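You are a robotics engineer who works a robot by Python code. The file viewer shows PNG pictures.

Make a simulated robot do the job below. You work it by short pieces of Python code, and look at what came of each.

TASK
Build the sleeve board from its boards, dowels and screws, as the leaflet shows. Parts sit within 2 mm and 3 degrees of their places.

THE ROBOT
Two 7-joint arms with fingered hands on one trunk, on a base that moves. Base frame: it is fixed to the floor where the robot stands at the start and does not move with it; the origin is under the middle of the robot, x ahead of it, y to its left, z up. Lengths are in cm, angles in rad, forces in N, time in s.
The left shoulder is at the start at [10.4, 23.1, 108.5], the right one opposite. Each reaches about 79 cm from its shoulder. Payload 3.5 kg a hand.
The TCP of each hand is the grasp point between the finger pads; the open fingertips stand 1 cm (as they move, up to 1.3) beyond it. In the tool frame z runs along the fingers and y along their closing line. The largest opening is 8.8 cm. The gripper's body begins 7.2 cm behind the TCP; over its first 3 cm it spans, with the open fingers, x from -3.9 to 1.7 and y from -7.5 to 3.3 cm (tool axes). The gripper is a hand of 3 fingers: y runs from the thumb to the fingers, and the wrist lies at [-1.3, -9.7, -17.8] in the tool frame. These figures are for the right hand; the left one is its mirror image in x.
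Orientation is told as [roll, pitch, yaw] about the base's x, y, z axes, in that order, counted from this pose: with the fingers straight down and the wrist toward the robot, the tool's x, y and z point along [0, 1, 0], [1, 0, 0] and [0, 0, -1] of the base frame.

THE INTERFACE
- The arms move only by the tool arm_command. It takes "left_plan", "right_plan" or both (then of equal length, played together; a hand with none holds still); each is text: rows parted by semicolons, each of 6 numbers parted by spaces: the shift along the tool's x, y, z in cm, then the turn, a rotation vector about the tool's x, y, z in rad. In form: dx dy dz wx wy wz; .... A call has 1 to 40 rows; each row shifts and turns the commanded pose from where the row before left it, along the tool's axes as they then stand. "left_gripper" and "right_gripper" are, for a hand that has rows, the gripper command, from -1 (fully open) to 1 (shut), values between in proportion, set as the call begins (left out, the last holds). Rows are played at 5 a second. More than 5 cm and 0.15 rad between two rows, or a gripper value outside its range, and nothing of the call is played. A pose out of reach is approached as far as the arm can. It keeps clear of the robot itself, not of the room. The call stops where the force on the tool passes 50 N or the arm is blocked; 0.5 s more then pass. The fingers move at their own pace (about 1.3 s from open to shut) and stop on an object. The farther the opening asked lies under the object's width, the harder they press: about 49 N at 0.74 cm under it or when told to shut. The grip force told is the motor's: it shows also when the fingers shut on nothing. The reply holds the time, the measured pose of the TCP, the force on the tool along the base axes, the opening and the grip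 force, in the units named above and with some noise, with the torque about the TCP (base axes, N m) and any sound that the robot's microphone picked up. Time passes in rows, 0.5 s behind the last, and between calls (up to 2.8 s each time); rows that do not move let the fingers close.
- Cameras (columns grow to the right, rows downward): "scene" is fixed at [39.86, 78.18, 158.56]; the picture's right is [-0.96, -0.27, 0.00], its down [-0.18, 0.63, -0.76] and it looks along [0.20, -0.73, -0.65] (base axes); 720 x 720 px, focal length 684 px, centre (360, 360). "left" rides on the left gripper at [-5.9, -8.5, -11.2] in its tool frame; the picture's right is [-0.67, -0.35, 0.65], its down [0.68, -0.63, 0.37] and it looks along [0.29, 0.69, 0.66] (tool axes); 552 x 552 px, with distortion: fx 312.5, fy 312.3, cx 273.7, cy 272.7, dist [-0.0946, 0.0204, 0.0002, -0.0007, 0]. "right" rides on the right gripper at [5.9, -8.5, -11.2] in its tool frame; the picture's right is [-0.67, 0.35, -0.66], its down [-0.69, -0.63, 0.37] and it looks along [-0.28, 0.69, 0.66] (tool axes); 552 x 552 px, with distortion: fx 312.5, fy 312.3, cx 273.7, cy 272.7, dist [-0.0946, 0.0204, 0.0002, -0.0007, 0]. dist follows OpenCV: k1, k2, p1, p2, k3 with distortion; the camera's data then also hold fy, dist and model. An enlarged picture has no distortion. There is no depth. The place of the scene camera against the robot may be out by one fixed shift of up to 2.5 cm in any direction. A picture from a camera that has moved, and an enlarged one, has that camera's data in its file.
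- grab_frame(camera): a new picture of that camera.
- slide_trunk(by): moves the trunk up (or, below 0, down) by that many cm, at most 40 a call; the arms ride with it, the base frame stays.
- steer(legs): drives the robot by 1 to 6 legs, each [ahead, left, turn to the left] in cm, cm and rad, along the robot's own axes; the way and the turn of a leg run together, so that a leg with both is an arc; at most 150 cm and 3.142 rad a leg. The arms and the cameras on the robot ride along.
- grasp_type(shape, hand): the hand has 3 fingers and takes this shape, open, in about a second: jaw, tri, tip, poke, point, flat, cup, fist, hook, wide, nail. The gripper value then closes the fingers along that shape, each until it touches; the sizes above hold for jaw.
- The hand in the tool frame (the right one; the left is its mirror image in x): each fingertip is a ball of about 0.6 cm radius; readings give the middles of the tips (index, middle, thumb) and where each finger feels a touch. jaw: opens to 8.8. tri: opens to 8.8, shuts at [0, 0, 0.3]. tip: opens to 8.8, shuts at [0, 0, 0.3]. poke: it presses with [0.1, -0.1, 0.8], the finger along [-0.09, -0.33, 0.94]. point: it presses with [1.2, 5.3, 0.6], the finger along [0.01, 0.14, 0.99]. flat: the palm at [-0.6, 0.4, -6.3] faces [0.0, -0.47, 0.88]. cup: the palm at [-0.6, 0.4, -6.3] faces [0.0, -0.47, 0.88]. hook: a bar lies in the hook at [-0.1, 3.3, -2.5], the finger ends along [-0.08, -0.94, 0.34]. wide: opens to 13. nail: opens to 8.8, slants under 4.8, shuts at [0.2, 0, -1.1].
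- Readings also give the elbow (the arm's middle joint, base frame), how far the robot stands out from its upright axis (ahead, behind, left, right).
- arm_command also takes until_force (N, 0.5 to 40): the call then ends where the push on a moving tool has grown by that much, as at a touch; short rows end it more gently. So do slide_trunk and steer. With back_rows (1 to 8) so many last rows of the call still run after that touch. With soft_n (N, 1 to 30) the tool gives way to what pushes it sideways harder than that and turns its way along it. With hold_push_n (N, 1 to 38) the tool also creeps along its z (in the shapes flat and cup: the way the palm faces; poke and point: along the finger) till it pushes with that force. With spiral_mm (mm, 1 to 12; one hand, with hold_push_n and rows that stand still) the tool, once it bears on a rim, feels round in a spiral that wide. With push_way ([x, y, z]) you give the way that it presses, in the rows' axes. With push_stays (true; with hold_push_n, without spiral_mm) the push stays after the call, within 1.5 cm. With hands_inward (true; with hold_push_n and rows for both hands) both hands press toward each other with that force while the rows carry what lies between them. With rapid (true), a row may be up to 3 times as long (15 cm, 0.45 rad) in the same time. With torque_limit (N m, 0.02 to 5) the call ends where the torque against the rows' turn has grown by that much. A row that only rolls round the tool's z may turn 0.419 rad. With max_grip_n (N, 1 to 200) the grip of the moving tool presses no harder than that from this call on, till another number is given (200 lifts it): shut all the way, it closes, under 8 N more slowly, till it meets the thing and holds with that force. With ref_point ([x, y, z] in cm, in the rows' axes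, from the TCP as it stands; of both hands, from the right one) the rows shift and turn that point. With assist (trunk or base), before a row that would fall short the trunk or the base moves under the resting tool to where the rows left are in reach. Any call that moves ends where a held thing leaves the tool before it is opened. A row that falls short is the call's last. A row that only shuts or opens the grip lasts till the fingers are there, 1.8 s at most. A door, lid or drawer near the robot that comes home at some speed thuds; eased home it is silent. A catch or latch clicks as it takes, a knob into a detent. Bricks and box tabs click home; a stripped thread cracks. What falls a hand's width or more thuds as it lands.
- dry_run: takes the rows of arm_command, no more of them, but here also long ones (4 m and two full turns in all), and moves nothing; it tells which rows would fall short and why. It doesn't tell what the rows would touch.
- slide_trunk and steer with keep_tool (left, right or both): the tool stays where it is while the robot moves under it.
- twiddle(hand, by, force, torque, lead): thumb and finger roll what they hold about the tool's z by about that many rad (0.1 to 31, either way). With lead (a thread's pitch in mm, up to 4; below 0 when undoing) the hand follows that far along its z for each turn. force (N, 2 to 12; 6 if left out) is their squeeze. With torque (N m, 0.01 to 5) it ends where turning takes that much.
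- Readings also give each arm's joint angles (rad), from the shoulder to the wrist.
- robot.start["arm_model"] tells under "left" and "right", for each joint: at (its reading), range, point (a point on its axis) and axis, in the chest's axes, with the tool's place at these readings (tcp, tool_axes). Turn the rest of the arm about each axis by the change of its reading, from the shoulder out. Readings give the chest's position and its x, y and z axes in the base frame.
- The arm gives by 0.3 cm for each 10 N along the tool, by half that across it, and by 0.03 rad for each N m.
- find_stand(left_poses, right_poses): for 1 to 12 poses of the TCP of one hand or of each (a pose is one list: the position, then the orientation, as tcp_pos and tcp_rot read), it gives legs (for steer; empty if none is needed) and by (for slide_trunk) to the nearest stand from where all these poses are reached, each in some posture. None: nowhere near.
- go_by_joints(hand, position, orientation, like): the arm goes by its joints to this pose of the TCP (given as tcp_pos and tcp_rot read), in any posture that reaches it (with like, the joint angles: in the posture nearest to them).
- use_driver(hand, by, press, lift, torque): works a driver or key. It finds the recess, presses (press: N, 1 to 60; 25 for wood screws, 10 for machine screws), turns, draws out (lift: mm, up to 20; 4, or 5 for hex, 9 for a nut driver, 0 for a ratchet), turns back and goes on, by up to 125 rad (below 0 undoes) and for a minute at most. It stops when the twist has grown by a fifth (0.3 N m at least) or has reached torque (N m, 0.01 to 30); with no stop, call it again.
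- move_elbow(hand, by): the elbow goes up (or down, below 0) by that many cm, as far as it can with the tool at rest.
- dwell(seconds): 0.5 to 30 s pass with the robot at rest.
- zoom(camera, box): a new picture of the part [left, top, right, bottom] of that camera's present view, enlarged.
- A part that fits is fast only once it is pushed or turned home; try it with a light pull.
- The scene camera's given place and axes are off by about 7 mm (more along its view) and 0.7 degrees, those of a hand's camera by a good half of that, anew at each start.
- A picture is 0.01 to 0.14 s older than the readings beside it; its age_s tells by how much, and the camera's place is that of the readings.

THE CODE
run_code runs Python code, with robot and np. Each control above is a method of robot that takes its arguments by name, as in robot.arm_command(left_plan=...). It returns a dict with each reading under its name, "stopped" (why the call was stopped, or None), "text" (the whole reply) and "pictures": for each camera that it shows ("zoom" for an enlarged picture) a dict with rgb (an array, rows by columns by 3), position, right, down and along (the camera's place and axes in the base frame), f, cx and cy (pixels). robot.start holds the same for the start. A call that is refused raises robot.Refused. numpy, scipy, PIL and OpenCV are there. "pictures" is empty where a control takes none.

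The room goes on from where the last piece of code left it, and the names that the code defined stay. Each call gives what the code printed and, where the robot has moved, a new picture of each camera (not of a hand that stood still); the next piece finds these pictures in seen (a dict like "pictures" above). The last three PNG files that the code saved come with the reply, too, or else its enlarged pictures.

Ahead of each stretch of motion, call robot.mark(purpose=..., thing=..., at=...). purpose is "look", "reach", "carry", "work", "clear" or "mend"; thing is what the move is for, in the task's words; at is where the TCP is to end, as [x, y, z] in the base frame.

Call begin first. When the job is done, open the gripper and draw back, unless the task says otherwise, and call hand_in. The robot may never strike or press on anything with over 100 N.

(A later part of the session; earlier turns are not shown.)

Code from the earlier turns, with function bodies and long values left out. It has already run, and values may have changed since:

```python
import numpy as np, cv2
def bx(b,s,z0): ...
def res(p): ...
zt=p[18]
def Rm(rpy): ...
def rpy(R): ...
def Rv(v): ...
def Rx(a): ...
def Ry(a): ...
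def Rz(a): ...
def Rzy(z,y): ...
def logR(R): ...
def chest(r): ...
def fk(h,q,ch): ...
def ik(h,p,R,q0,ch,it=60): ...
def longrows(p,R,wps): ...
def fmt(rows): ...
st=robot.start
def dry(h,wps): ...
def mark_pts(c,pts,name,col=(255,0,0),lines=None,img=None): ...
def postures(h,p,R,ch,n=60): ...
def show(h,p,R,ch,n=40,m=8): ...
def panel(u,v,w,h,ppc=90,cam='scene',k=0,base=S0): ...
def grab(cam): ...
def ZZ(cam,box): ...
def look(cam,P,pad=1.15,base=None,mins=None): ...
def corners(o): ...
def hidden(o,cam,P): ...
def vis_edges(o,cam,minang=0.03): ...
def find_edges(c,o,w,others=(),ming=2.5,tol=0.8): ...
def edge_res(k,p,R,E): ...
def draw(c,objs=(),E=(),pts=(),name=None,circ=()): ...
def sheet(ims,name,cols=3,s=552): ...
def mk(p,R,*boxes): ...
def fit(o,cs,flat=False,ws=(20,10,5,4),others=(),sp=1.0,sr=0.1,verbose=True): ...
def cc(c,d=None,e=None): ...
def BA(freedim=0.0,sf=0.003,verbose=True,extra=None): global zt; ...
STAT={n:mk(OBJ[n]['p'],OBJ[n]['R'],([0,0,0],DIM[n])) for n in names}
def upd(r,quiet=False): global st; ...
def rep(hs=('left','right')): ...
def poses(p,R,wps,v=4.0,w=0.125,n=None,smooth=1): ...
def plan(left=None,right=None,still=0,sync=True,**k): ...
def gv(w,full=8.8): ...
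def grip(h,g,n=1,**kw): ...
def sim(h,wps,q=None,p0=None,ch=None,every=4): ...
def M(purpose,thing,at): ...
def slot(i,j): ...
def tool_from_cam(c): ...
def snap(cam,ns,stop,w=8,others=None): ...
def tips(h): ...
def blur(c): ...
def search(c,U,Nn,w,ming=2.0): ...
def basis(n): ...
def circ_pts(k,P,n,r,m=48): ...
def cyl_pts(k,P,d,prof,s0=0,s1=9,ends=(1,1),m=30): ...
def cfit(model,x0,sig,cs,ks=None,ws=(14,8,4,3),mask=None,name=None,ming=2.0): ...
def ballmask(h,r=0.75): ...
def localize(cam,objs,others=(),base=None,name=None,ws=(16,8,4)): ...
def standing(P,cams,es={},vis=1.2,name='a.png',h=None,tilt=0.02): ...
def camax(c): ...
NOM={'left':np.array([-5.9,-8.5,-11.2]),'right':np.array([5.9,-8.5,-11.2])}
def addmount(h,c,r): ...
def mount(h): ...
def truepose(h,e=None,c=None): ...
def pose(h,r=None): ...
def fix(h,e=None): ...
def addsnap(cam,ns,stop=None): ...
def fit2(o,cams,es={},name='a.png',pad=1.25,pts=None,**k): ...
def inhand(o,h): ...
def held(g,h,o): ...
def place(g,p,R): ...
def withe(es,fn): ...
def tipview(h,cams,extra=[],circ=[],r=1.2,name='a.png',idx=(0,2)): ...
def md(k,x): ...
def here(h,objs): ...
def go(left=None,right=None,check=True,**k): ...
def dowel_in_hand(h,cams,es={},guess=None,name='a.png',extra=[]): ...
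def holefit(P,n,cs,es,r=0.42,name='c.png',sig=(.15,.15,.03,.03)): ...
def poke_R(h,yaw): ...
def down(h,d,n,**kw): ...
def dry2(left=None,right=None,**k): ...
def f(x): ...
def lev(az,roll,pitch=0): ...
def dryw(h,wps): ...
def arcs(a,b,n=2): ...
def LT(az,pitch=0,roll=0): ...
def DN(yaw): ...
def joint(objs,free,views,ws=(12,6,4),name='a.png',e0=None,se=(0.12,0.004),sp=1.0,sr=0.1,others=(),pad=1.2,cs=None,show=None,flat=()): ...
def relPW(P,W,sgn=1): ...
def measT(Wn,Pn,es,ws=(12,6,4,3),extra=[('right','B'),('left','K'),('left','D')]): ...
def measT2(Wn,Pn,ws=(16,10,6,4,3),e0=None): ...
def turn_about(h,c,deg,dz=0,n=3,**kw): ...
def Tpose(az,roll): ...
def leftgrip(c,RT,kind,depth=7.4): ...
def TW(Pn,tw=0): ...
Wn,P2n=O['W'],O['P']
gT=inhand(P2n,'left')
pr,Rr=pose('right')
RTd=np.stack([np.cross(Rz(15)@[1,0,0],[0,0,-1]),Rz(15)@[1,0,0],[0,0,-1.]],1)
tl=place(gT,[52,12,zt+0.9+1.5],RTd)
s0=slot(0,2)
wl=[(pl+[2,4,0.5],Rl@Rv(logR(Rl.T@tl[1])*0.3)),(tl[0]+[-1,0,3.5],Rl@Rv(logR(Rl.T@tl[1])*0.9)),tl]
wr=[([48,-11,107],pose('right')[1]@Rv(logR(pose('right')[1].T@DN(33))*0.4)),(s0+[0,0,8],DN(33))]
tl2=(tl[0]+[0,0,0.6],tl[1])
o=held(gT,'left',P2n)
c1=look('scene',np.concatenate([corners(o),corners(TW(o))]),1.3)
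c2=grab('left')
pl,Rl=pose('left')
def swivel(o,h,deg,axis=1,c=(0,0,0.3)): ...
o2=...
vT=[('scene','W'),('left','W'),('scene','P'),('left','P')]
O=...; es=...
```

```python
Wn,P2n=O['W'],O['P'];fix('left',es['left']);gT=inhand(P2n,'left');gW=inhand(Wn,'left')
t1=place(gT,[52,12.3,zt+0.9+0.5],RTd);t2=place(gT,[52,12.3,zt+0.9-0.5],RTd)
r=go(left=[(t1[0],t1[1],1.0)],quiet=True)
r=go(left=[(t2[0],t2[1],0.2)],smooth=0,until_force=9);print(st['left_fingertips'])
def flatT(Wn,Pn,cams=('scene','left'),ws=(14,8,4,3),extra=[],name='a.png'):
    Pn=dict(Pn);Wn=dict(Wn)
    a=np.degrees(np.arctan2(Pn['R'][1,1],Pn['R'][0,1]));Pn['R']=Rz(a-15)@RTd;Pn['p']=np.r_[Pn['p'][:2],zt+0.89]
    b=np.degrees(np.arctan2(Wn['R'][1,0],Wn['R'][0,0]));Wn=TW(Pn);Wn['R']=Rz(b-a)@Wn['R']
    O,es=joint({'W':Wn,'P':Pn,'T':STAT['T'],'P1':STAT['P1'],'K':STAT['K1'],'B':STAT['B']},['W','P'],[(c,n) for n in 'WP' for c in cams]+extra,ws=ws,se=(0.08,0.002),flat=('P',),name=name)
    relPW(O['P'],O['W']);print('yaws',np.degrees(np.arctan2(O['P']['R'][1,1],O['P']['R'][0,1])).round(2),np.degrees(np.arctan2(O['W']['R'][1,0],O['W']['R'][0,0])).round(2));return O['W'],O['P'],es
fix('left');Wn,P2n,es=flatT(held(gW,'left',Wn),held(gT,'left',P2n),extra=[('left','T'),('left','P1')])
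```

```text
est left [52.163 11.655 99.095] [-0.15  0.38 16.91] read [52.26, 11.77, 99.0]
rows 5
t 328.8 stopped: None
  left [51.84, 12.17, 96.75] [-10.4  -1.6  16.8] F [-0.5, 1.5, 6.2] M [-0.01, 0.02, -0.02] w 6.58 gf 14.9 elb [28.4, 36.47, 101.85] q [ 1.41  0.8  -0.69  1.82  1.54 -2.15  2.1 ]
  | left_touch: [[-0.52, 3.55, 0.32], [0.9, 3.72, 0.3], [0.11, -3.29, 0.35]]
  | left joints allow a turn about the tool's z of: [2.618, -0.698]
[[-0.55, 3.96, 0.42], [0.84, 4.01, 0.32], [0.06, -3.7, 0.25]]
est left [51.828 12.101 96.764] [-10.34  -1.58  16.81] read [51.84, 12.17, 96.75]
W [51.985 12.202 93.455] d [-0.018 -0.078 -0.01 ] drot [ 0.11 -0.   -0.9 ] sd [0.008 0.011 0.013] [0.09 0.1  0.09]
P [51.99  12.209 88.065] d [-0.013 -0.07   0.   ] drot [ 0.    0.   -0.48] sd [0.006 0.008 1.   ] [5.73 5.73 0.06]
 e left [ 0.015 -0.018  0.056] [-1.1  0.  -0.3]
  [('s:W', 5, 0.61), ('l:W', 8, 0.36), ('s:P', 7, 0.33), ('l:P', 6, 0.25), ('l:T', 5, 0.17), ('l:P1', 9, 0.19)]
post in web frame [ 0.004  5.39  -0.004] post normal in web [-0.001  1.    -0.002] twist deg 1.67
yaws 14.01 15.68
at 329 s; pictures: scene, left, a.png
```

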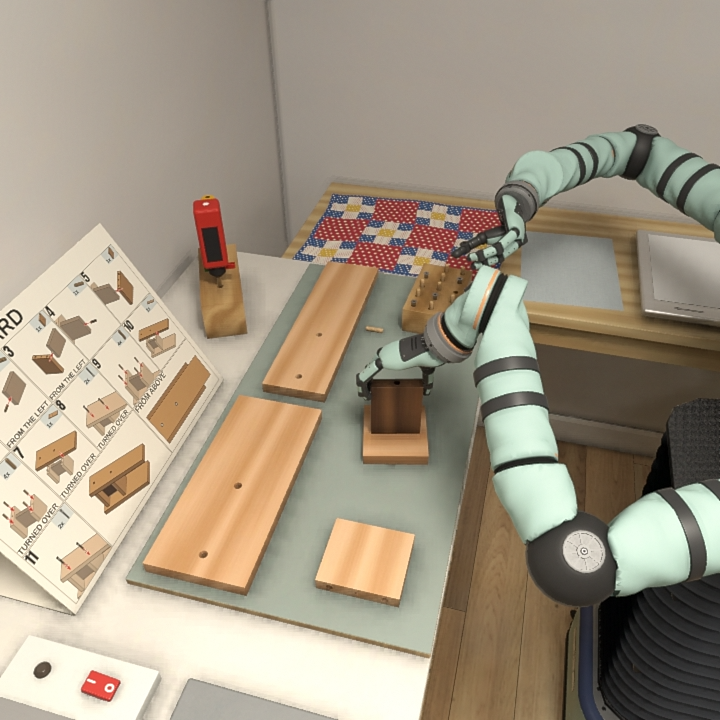

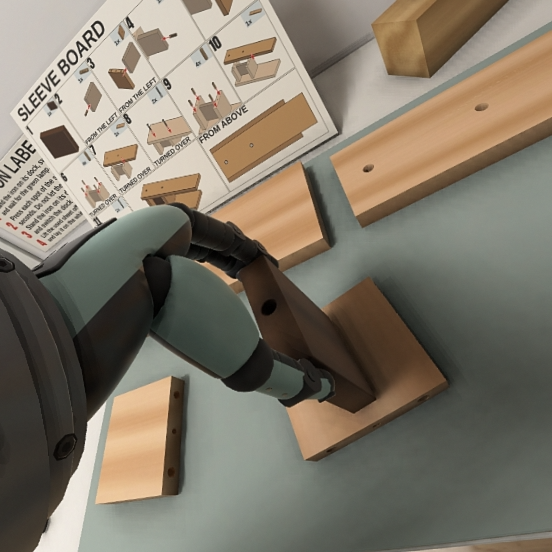

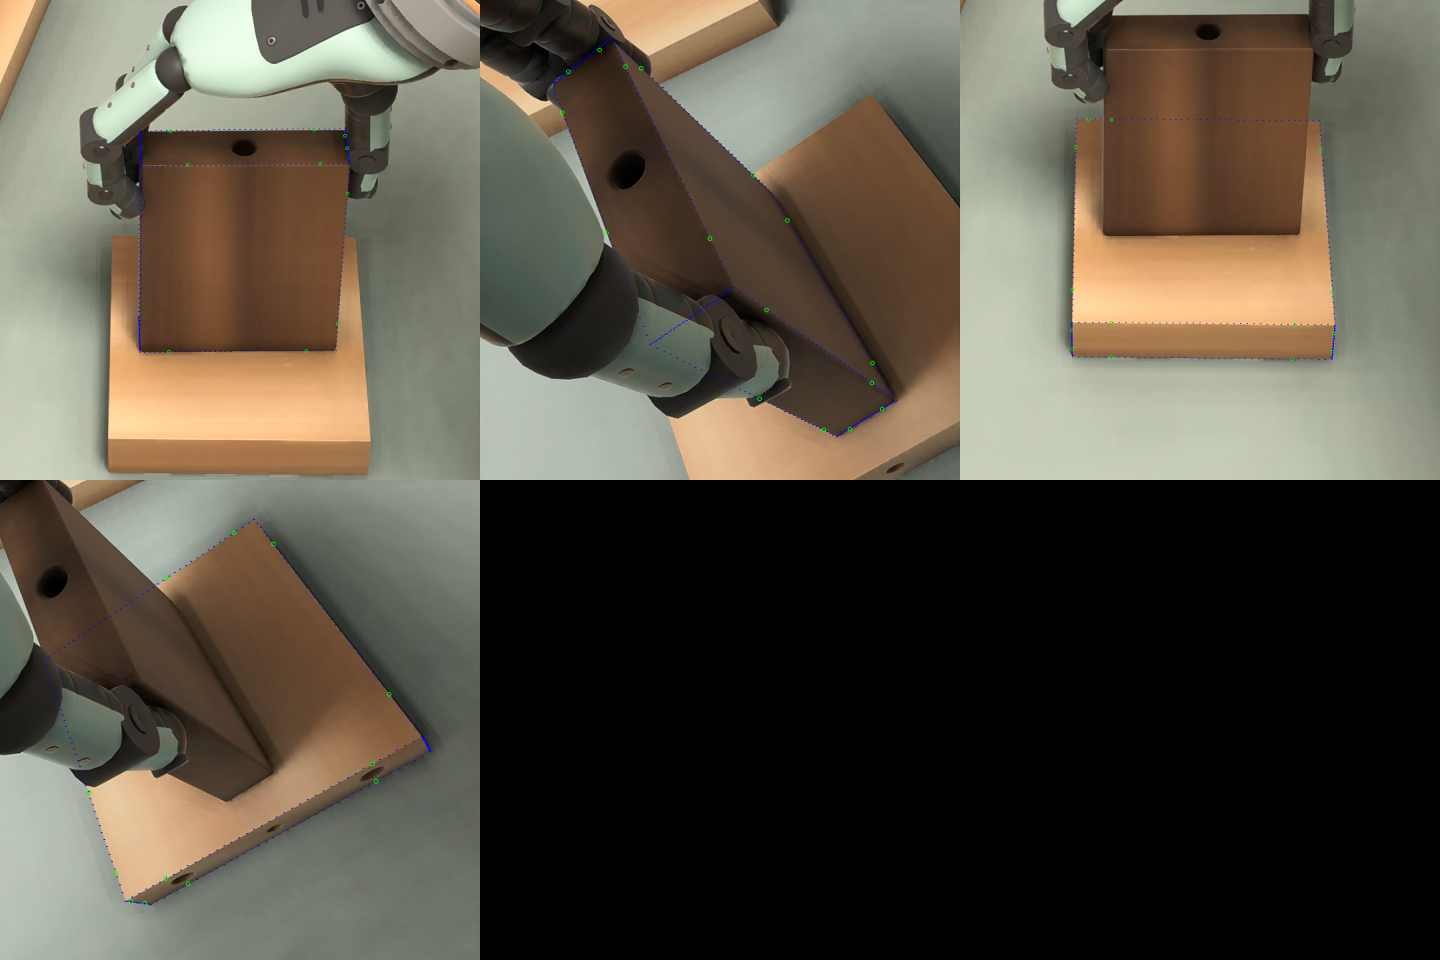

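```python
M('work','web board (square it to the post)',pose('left')[0])
r=turn_about('left',Wn['p'],-3.0,dz=-0.25,n=3);print(st['left_fingertips'])
Wn,P2n,es=flatT(Wn,P2n,extra=[('left','T'),('left','P1')])
```

```text
t 330.1 stopped: None
  left [51.74, 12.14, 96.68] [-10.5  -1.3  14.3] F [0.3, 1.6, 7.4] M [-0.05, 0.0, 0.07] w 6.6 gf 15.3 elb [28.56, 36.83, 101.52] q [ 1.4   0.81 -0.67  1.81  1.53 -2.12  2.02]
  right [46.01, -4.86, 108.44] [-71.  -17.4 124. ] F [-0.7, -0.5, -0.7] M [-0.01, -0.02, -0.01] w 4.19 gf 0.1 elb [21.32, -46.38, 109.01] q [ 1.48  1.29 -0.98  1.98 -0.56  0.37  0.92]
  | left_touch: [[-0.42, 3.75, 0.25], [0.93, 3.65, 0.32], [0.07, -3.29, 0.35]]
  | left joints allow a turn about the tool's z of: [2.618, -0.698]
[[-0.42, 4.03, 0.28], [0.84, 4.01, 0.32], [0.03, -3.73, 0.35]]
W [51.988 12.196 93.47 ] d [-0.002 -0.014  0.004] drot [ 0.14  0.1  -0.81] sd [0.008 0.011 0.012] [0.08 0.11 0.09]
P [51.988 12.204 88.065] d [-0.002 -0.005  0.   ] drot [ 0.   -0.   -0.04] sd [0.006 0.009 1.   ] [5.73 5.73 0.06]
 e left [0.007 0.08  0.002] [ 1.3 -0.5  0.9]
  [('s:W', 5, 0.58), ('l:W', 8, 0.41), ('s:P', 7, 0.29), ('l:P', 6, 0.25), ('l:T', 4, 0.24), ('l:P1', 9, 0.21)]
post in web frame [ 0.008  5.404 -0.006] post normal in web [ 0.001  1.    -0.003] twist deg 0.9
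yaws 13.97 14.87
at 330 s; pictures: scene, a.png
```

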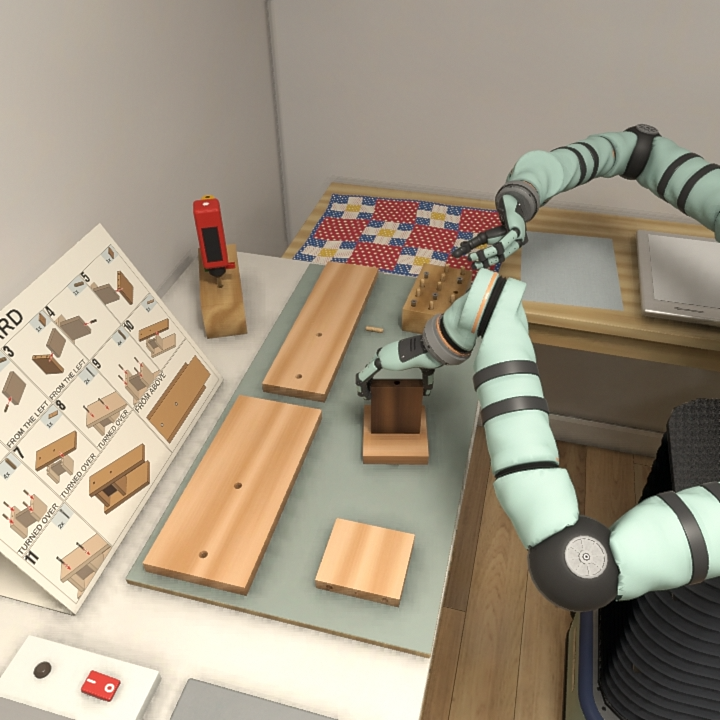

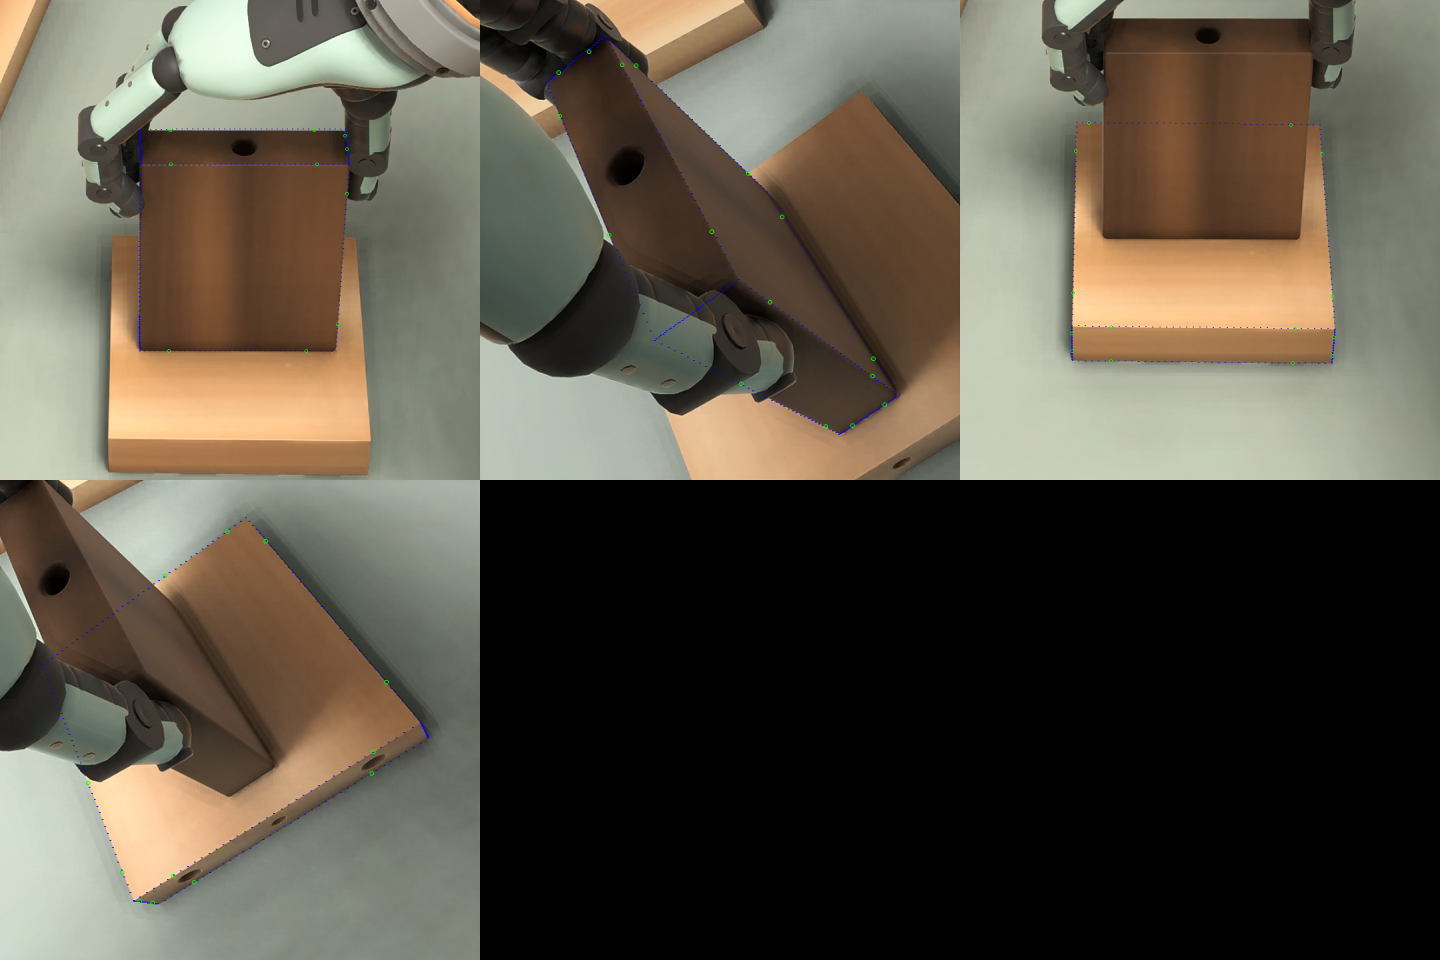

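```python
r=turn_about('left',Wn['p'],-2.2,dz=-0.1,n=2);print(st['left_fingertips'])
Wn,P2n,es=flatT(Wn,P2n,extra=[('left','T'),('left','P1')],name=None)
```

```text
t 331.0 stopped: None
  left [51.74, 12.14, 96.64] [-10.7  -1.6  12. ] F [-1.3, 0.3, 9.2] M [-0.01, 0.04, 0.07] w 6.51 gf 15.1 elb [28.09, 37.1, 101.07] q [ 1.38  0.81 -0.65  1.81  1.51 -2.08  1.96]
  right [46.04, -4.8, 108.4] [-71.  -17.5 124. ] F [-1.0, 0.4, 0.3] M [0.01, 0.0, -0.05] w 4.19 gf 0.1 elb [21.32, -46.38, 109.01] q [ 1.48  1.29 -0.98  1.98 -0.56  0.37  0.92]
  | left_touch: [[-0.51, 3.63, 0.32], [0.91, 3.52, 0.26], [-0.09, -3.37, 0.27]]
  | left joints allow a turn about the tool's z of: [2.443, -1.396]
[[-0.37, 3.98, 0.45], [0.84, 4.01, 0.32], [-0.05, -3.75, 0.2]]
W [52.017 12.134 93.452] d [ 0.028 -0.07  -0.013] drot [ 0.07  0.1  -3.28] sd [0.007 0.011 0.013] [0.08 0.1  0.09]
P [52.011 12.138 88.065] d [ 0.022 -0.067 -0.   ] drot [-0.    0.   -1.43] sd [0.006 0.009 1.   ] [5.73 5.73 0.07]
 e left [ 0.015 -0.066 -0.058] [ 0.7 -0.  -0.2]
  [('s:W', 6, 0.62), ('l:W', 8, 0.36), ('s:P', 7, 0.29), ('l:P', 6, 0.28), ('l:T', 4, 0.23), ('l:P1', 9, 0.16)]
post in web frame [ 0.002  5.387 -0.004] post normal in web [ 0.001  1.    -0.002] twist deg -0.95
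yaws 12.54 11.59
at 332 s; pictures: scene, 1147_zoom.png, 1148_zoom.png, 1149_zoom.png
```

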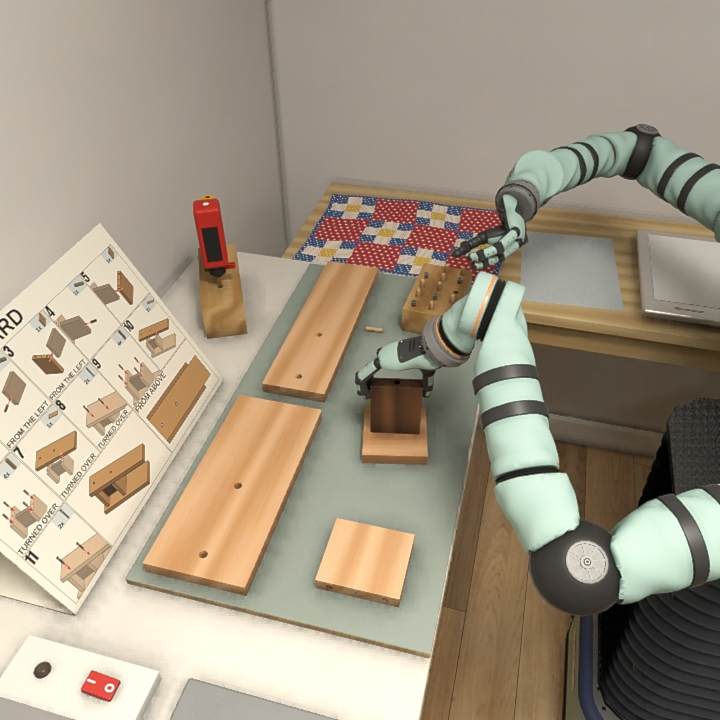

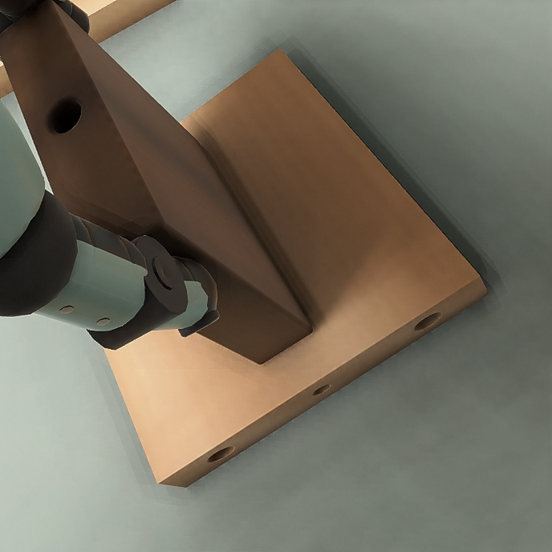

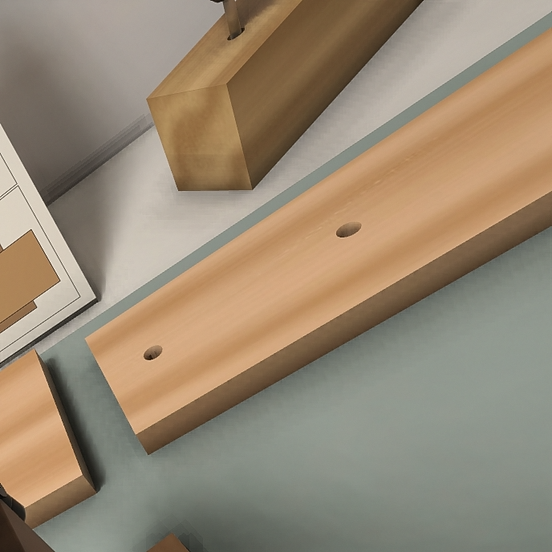

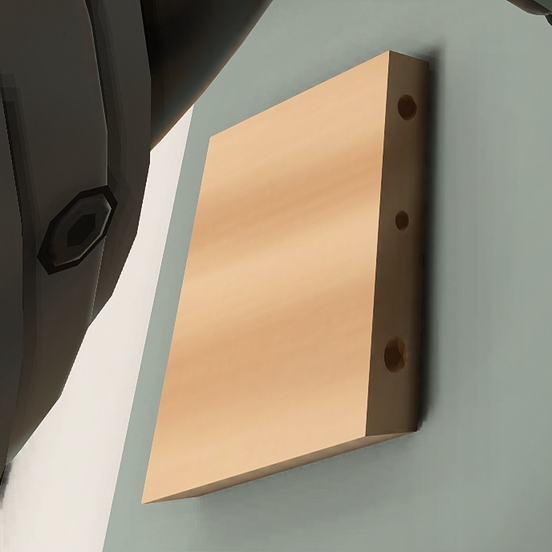

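```python
ch=chest(st)
show('right',[52,12.1,101],DN(33),ch,n=60,m=14)
show('right',[52,12.1,101],poke_R('right',40),ch,n=60,m=14)
for q0 in ([2.01,1.18,-1.53,1.67,1.96,-1.08,0.69],[1.6,0.95,-0.8,1.65,1.8,-1.8,0.9]):
    q,e_,_=ik('right',s0+[0,0,8],DN(33),q0,ch)
    sim('right',[(s0+[0,0,1.2],DN(33)),(s0+[0,0,10],DN(33)),([52,12.1,103],DN(33)),([52,12.1,100],DN(33))],q=q,every=4)
```

```text
right [52, 12.1, 101] n 19 wrist [ 44.57    5.767 118.798]
    [ 1.63 -0.19  0.01  1.09  0.85 -2.1   0.82] elbow [ 27.  -8. 101.] marg 0.21
    [ 1.63 -0.19  0.    1.09  0.86 -2.1   0.82] elbow [ 27.  -9. 101.] marg 0.21
    [ 1.63 -0.17 -0.02  1.1   0.88 -2.1   0.84] elbow [ 27.  -9. 101.] marg 0.23
    [ 1.63 -0.14 -0.08  1.09  0.93 -2.09  0.86] elbow [ 28. -10. 101.] marg 0.26
    [ 1.63 -0.14 -0.08  1.1   0.94 -2.09  0.87] elbow [ 28. -10. 101.] marg 0.26
    [ 1.64 -0.08 -0.18  1.1   1.03 -2.06  0.91] elbow [ 29. -11. 102.] marg 0.32
    [ 1.64 -0.05 -0.23  1.1   1.08 -2.04  0.93] elbow [ 29. -12. 102.] marg 0.35
    [ 1.67  0.03 -0.36  1.1   1.18 -1.99  0.98] elbow [ 30. -13. 103.] marg 0.43
    [ 1.68  0.06 -0.42  1.1   1.23 -1.96  1.  ] elbow [ 30. -14. 103.] marg 0.46
    [ 2.15  0.42 -1.48  1.12  1.91 -1.21  1.  ] elbow [ 30. -19. 118.] marg 0.82
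    [ 2.18  0.42 -1.54  1.12  1.95 -1.17  0.98] elbow [ 30. -19. 119.] marg 0.79
    [ 2.57  0.27 -2.32  1.11  2.78 -0.68  0.5 ] elbow [ 24. -13. 126.] marg 0.08
    [ 2.58  0.25 -2.35  1.11  2.83 -0.67  0.46] elbow [ 24. -12. 126.] marg 0.03
    [ 2.58  0.25 -2.35  1.11  2.83 -0.67  0.46] elbow [ 24. -12. 126.] marg 0.03
    [ 1.65 -0.33  0.26  1.1   2.3   2.1   2.37] elbow [ 25.  -6. 101.] marg 0.07
    [ 1.66 -0.36  0.32  1.1   2.25  2.1   2.34] elbow [ 25.  -5. 101.] marg 0.04
    [ 1.66 -0.37  0.33  1.1   2.24  2.09  2.34] elbow [ 25.  -5. 101.] marg 0.03
    [ 1.66 -0.37  0.33  1.1   2.24  2.09  2.34] elbow [ 25.  -5. 101.] marg 0.03
    [ 1.97  0.37 -1.14  1.12 -2.29  1.46 -2.93] elbow [ 31. -19. 113.] marg 0.07
right [52, 12.1, 101] n 28 wrist [ 42.261   0.385 114.417]
    [ 1.36 -0.25  0.05  1.44  0.76 -1.82  0.51] elbow [25. -9. 94.] marg 0.15
    [ 1.38 -0.35  0.18  1.45  0.66 -1.84  0.42] elbow [23. -7. 94.] marg 0.05
    [ 1.37 -0.08 -0.14  1.45  0.9  -1.76  0.65] elbow [ 27. -13.  94.] marg 0.32
    [ 1.41  0.08 -0.33  1.45  1.03 -1.66  0.77] elbow [ 29. -17.  96.] marg 0.48
    [ 2.61  0.4  -2.37  1.46  0.41 -0.01  2.46] elbow [ 24. -17. 128.] marg 0.19
    [ 2.61  0.4  -2.38  1.46 -0.1  -0.01  2.97] elbow [ 24. -16. 128.] marg 0.03
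    [ 1.36 -0.2  -0.01  1.44  2.82  1.8   2.57] elbow [ 25. -11.  94.] marg 0.05
    [ 1.37 -0.31  0.12  1.45  2.69  1.83  2.45] elbow [24. -8. 94.] marg 0.09
    [ 1.38 -0.37  0.2   1.45  2.62  1.84  2.38] elbow [23. -7. 94.] marg 0.03
    [ 1.64  0.45 -0.86  1.46 -2.59  1.26 -2.85] elbow [ 32. -24. 104.] marg 0.15
    [ 2.13  0.63 -1.61  1.47 -2.07  0.66 -2.31] elbow [ 30. -25. 119.] marg 0.69
    [ 2.43  0.54 -2.07  1.47 -1.82  0.29 -2.  ] elbow [ 27. -21. 125.] marg 0.5
    [ 2.61  0.4  -2.38  1.46  2.83  0.01  0.03] elbow [ 24. -16. 128.] marg 0.03
    [ 2.61  0.4  -2.38  1.46  2.82  0.01  0.05] elbow [ 24. -16. 128.] marg 0.05
0 [ 51.9 -14.   96. ] q [ 1.94  1.16 -1.55  1.69  1.86 -0.99  0.7 ] elb [ 25. -41. 116.] wr [ 44. -20. 114.] err 0.000
4 [ 51.9 -10.9 101.9] q [ 2.07  1.1  -1.53  1.61  1.99 -1.12  0.74] elb [ 25. -39. 119.] wr [ 44. -17. 120.] err 0.000
8 [ 52.    3.9 102.6] q [ 2.18  0.69 -1.56  1.36  1.96 -1.15  0.95] elb [ 29. -27. 120.] wr [ 45.  -2. 120.] err 0.000
11 [ 52.   12.1 100. ] q [ 2.18  0.42 -1.57  1.13  1.94 -1.13  0.98] elb [ 30. -19. 119.] wr [ 45.   6. 118.] err 0.000
0 [ 51.9 -14.   96. ] q [ 1.4   0.96 -0.72  1.67  1.71 -1.59  0.83] elb [ 27. -40. 104.] wr [ 44. -20. 114.] err 0.000
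4 [ 51.9 -11.  101.9] q [ 1.58  0.91 -0.75  1.6   1.81 -1.7   0.92] elb [ 28. -38. 108.] wr [ 44. -17. 120.] err 0.000
8 [ 52.    3.9 102.6] q [ 1.79  0.54 -0.88  1.36  1.68 -1.7   1.08] elb [ 32. -26. 110.] wr [ 45.  -2. 120.] err 0.000
11 [ 52.   12.1 100. ] q [ 1.85  0.31 -0.94  1.12  1.56 -1.61  1.06] elb [ 32. -18. 109.] wr [ 45.   6. 118.] err 0.000
at 332 s; pictures: none, as the robot has not moved
```

```python
def jpath(h,q1,n=8):
    q0=np.array(st[h+'_joint angles']);ch=chest(st)
    for t in np.linspace(0,1,n):
        p,R,pts,_=fk(h,q0+t*(np.array(q1)-q0),ch);print('%.2f'%t,'tcp',p.round(1),'cam',(p+R@NOM[h]).round(1),'wr',pts[5].round(0),'elb',pts[3].round(0))
qd,e_,_=ik('right',s0+[0,0,8],DN(40),[1.8,1.08,-1.2,1.65,1.85,-1.35,0.78],ch);print(qd,e_);jpath('right',qd)
pl,Rl=pose('left');Rp=poke_R('left',-40)
M('clear','web board',[51,23,105])
r=grip('left',-1,n=1,max_grip_n=200)
r=go(left=[(pl+[0,0.3,3.5],Rl,2.5),([51,23,105],Rp)])
r=upd(robot.grasp_type(shape='poke',hand='left'),True);fix('left')
Wn,P2n,es=flatT(Wn,P2n,extra=[('left','T'),('left','K')])
```

```text
[ 1.735  1.126 -1.136  1.613  1.96  -1.295  0.58 ] 0.00019935217698698168
0.00 tcp [ 45.6  -4.7 108.7] cam [ 39.4 -17.9 104.3] wr [ 38. -23. 112.] elb [ 21. -46. 109.]
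0.14 tcp [ 49.6  -5.5 112. ] cam [ 40.7 -16.3 106. ] wr [ 39. -23. 113.] elb [ 22. -46. 109.]
0.29 tcp [ 53.9  -7.5 113.1] cam [ 42.2 -15.4 107.4] wr [ 41. -23. 114.] elb [ 23. -45. 110.]
0.43 tcp [ 57.4 -10.  111.9] cam [ 43.4 -15.  108.3] wr [ 42. -22. 114.] elb [ 23. -44. 110.]
0.57 tcp [ 59.1 -12.2 109. ] cam [ 44.1 -14.9 108.8] wr [ 43. -22. 115.] elb [ 24. -44. 111.]
0.71 tcp [ 58.7 -13.6 105.2] cam [ 44.  -14.8 109.1] wr [ 44. -22. 116.] elb [ 24. -43. 111.]
0.86 tcp [ 56.1 -14.1 101.8] cam [ 43.1 -14.8 109.7] wr [ 44. -22. 117.] elb [ 25. -42. 112.]
1.00 tcp [ 51.9 -14.   99.8] cam [ 41.6 -14.9 111. ] wr [ 45. -21. 118.] elb [ 25. -41. 113.]
t 338.5 stopped: None
  left [51.84, 12.07, 96.72] [-10.5  -1.4  11.7] F [0.1, 0.0, 0.2] M [0.02, -0.01, 0.0] w 8.27 gf 0.0 elb [27.78, 36.86, 101.66] q [ 1.38  0.81 -0.65  1.82  1.52 -2.08  1.96]
  | left joints allow a turn about the tool's z of: [2.443, -1.396]
  tips [[-0.45, 4.89, 0.18], [0.97, 4.94, 0.26], [-0.03, -5.02, 0.08]]
rows 11
t 341.2 stopped: None
  left [51.06, 23.08, 104.59] [ -5.4 -19.1 -39.1] F [-0.2, -0.6, 0.5] M [0.03, -0.03, 0.01] w 8.27 gf 0.0 elb [22.08, 44.21, 98.32] q [ 1.09  0.97 -0.05  1.72  1.9  -1.67  0.48]
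  | left joints allow a turn about the tool's z of: [1.222, -1.92]
est left [ 51.016  23.095 104.589] [ -5.51 -19.07 -39.  ] read [51.09, 23.08, 104.61]
W [51.996 12.218 93.449] d [-0.014  0.08  -0.016] drot [ 0.14  0.05 -0.1 ] sd [0.013 0.024 0.026] [0.12 0.09 0.17]
P [51.986 12.241 88.065] d [-0.025  0.104  0.   ] drot [ 0.  -0.  -0.4] sd [0.006 0.009 1.   ] [5.73 5.73 0.05]
 e left [-0.05  -0.081  0.054] [-0.5 -0.6  0.7]
  [('s:W', 2, 0.21), ('l:W', 9, 0.3), ('s:P', 7, 0.31), ('l:P', 9, 0.27), ('l:T', 7, 0.13), ('l:K', 9, 0.15)]
post in web frame [-0.003  5.384  0.011] post normal in web [ 0.     1.    -0.003] twist deg -0.65
yaws 12.14 11.5
at 343 s; pictures: scene, left, a.png
```

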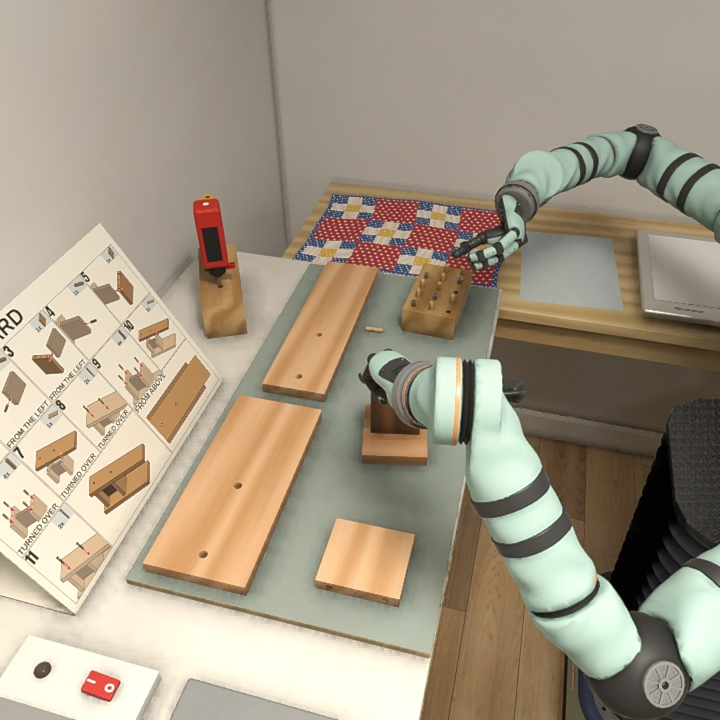

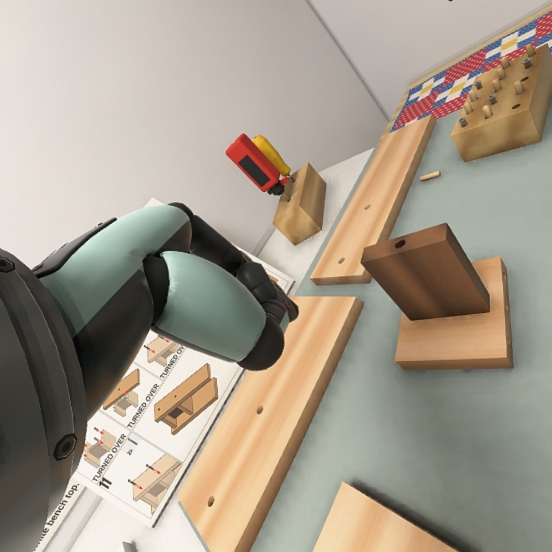

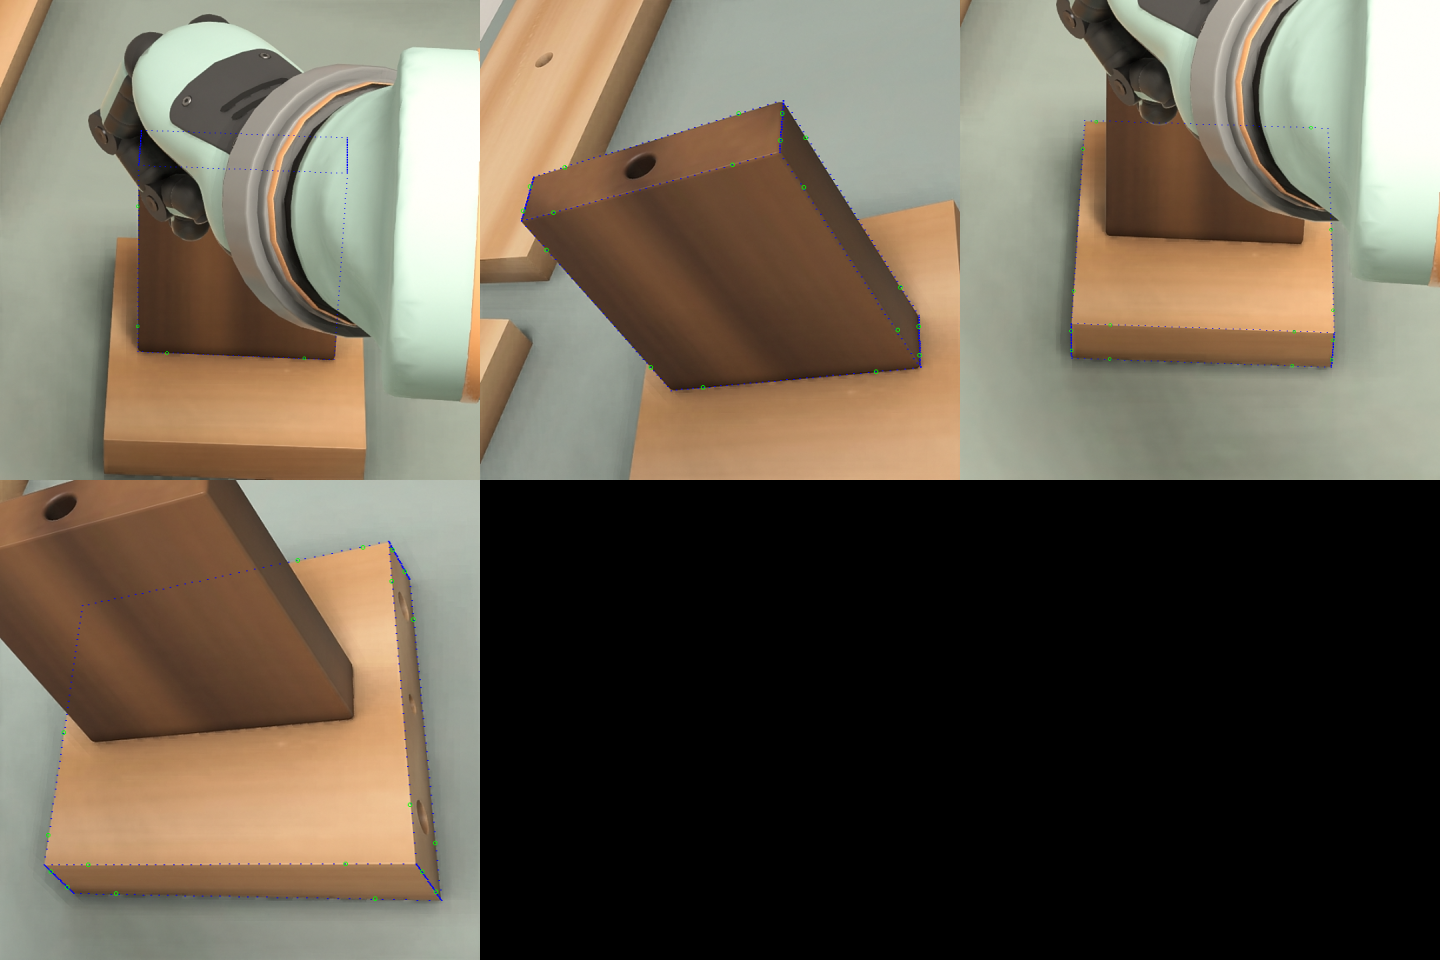

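```python
DTOP=lambda i,j: slot(i,j)+[0,0,1.39]
d0=DTOP(0,2);M('reach','dowel',d0)
r=upd(robot.go_by_joints(hand='right',position=list(d0+[0,0,5]),orientation=list(rpy(DN(40))),like=list(qd)),True)
r=upd(robot.grasp_type(shape='tip',hand='right'),True)
r=go(right=[(d0+[0,0,1.6],DN(40),1.0)],rg=gv(1.6,7.9),max_grip_n=5,still=1)
print(st['right_fingertips'])
e=here('right',[STAT['K1'],STAT['T']])
x=standing(d0,['scene','right'],{'right':e},h='right',name='b.png')
tipview('right',['scene','right','left'],extra=[x[:3]],name='a.png')
```

```text
rows 7
t 348.8 stopped: None
  right [51.95, -13.94, 94.87] [-0.1 -0.1 40. ] F [0.5, 0.8, 0.4] M [-0.02, -0.01, 0.01] w 2.24 gf 4.8 elb [25.16, -42.39, 110.47] q [ 1.66  1.14 -1.16  1.69  1.85 -1.19  0.59]
  | right joints allow a turn about the tool's z of: [2.269, -1.571]
[[-0.05, 1.54, 0.36], [-0.85, -0.21, -3.97], [0.06, -1.48, 0.12]]
loc right [ 0.083  0.056 -0.018] [-0.5  0.2  1.4] edges [5, 5] med 0.13
est right [ 51.878 -14.043  94.745] [-0.06 -0.12 39.97] read [51.95, -13.94, 94.87]
dowel top [ 51.847 -14.005  93.19    0.073   0.009] [(44, 74), (33, 74)]
at 349 s; pictures: scene, right, b.png, a.png
```

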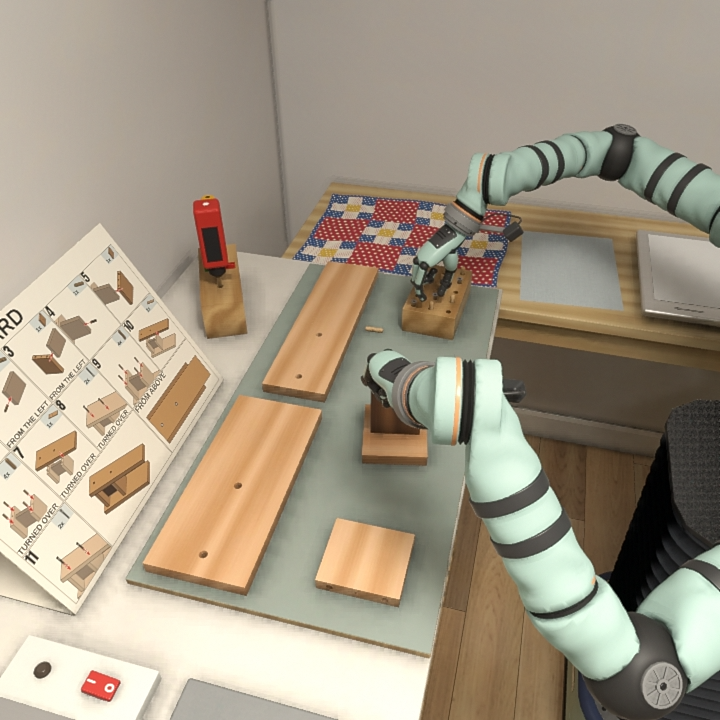

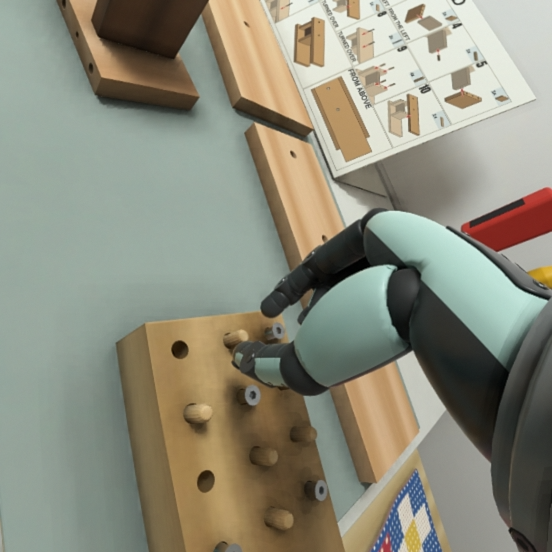

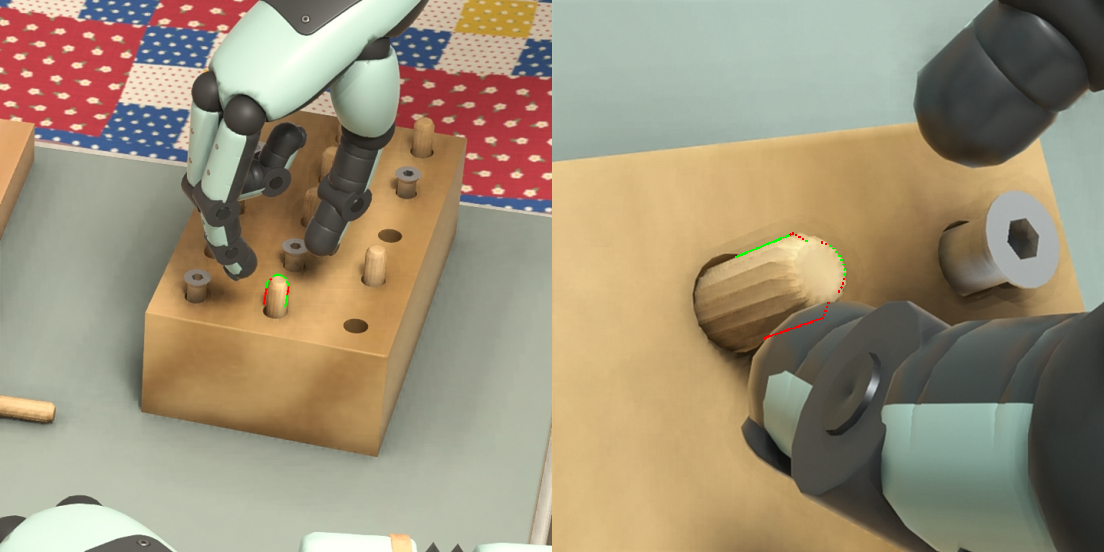

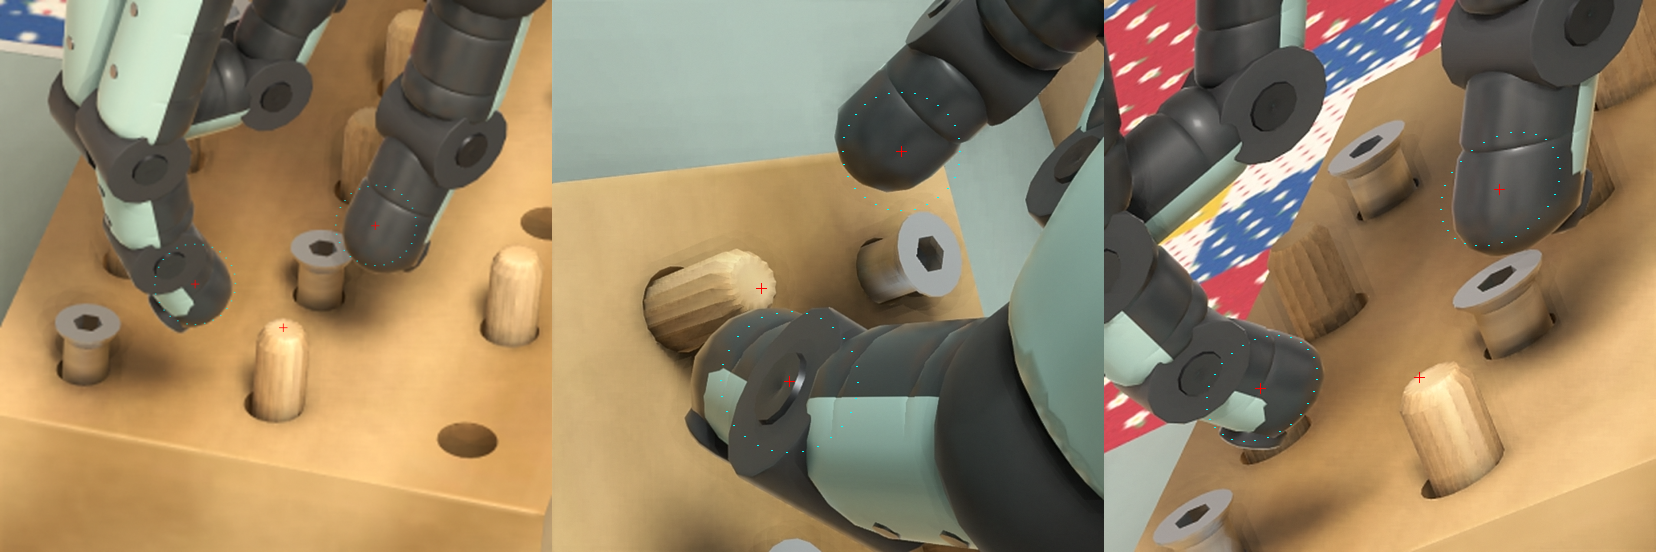

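```python
def pick_dowel(top,R,h='right'):
    tcp=np.array(top)-R@np.array([0,0.07,-0.2])
    r=go(**{h:[(tcp+[0,0,0.9],R,0.9),(tcp,R,0.45)]},smooth=0,until_force=3,check=False,quiet=True)
    print('at',st[h+'_tcp_pos'],'want',tcp,st[h+'_contact_force'],r['stopped'],st[h+'_fingertips'])
    r=grip(h,1.0,n=3,max_grip_n=5)
    p,R=pose(h);return p,R
p,R=pick_dowel(x[:3]+[0.02,0,0],DN(40))
M('carry','dowel into the web end',[52,12.2,100.4])
r=go(right=[(p+[0,0,2.0],R,0.7),(p+[0,0,3.5],R,1.5)],smooth=0);print(st['right_fingertips'])
fix('right');tipD,axD,_=dowel_in_hand('right',['scene','right','left'])
```

```text
at [51.89, -14.21, 93.02] want [ 51.814 -14.05   92.99 ] [0.2, 0.3, 0.0] None [[0.14, 1.52, 0.35], [-0.85, -0.26, -3.91], [0.02, -1.59, 0.25]]
t 351.5 stopped: None
  right [51.88, -14.22, 93.04] [-0.1 -0.2 40. ] F [-0.2, -0.8, 0.0] M [0.03, 0.01, 0.01] w 0.63 gf 4.6 elb [25.06, -42.4, 109.73] q [ 1.62  1.14 -1.16  1.7   1.81 -1.16  0.59]
  | right_touch: [[0.19, 0.36, 0.47], -, [0.05, -0.6, 0.22]]
  | right joints allow a turn about the tool's z of: [2.269, -1.571]
  tips [[0.09, 0.64, 0.35], [-0.71, -0.25, -4.4], [-0.03, -0.96, 0.19]]
rows 4
t 353.4 stopped: None
  right [51.85, -14.1, 96.53] [-0.1 -0.2 40. ] F [-0.2, 0.3, 0.2] M [0.01, 0.0, 0.0] w 0.63 gf 4.9 elb [24.91, -42.35, 111.06] q [ 1.69  1.15 -1.14  1.68  1.89 -1.23  0.6 ]
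  | right_touch: [[0.05, 0.2, 0.24], -, [0.11, -0.58, 0.21]]
  | right joints allow a turn about the tool's z of: [2.269, -1.396]
[[0.09, 0.64, 0.35], [-0.75, -0.23, -4.86], [-0.03, -0.96, 0.19]]
est right [ 51.915 -14.134  96.554] [-0.04 -0.2  40.08] read [51.85, -14.1, 96.53]
dowel tip [ 51.763 -14.013  94.035] axis [-0.058 -0.076  0.995] [(37, 108), (48, 108), (35, 108)] in tool [ 0.192 -0.047  2.518] [-0.021 -0.09  -0.996]
at 353 s; pictures: scene, right, a.png
```

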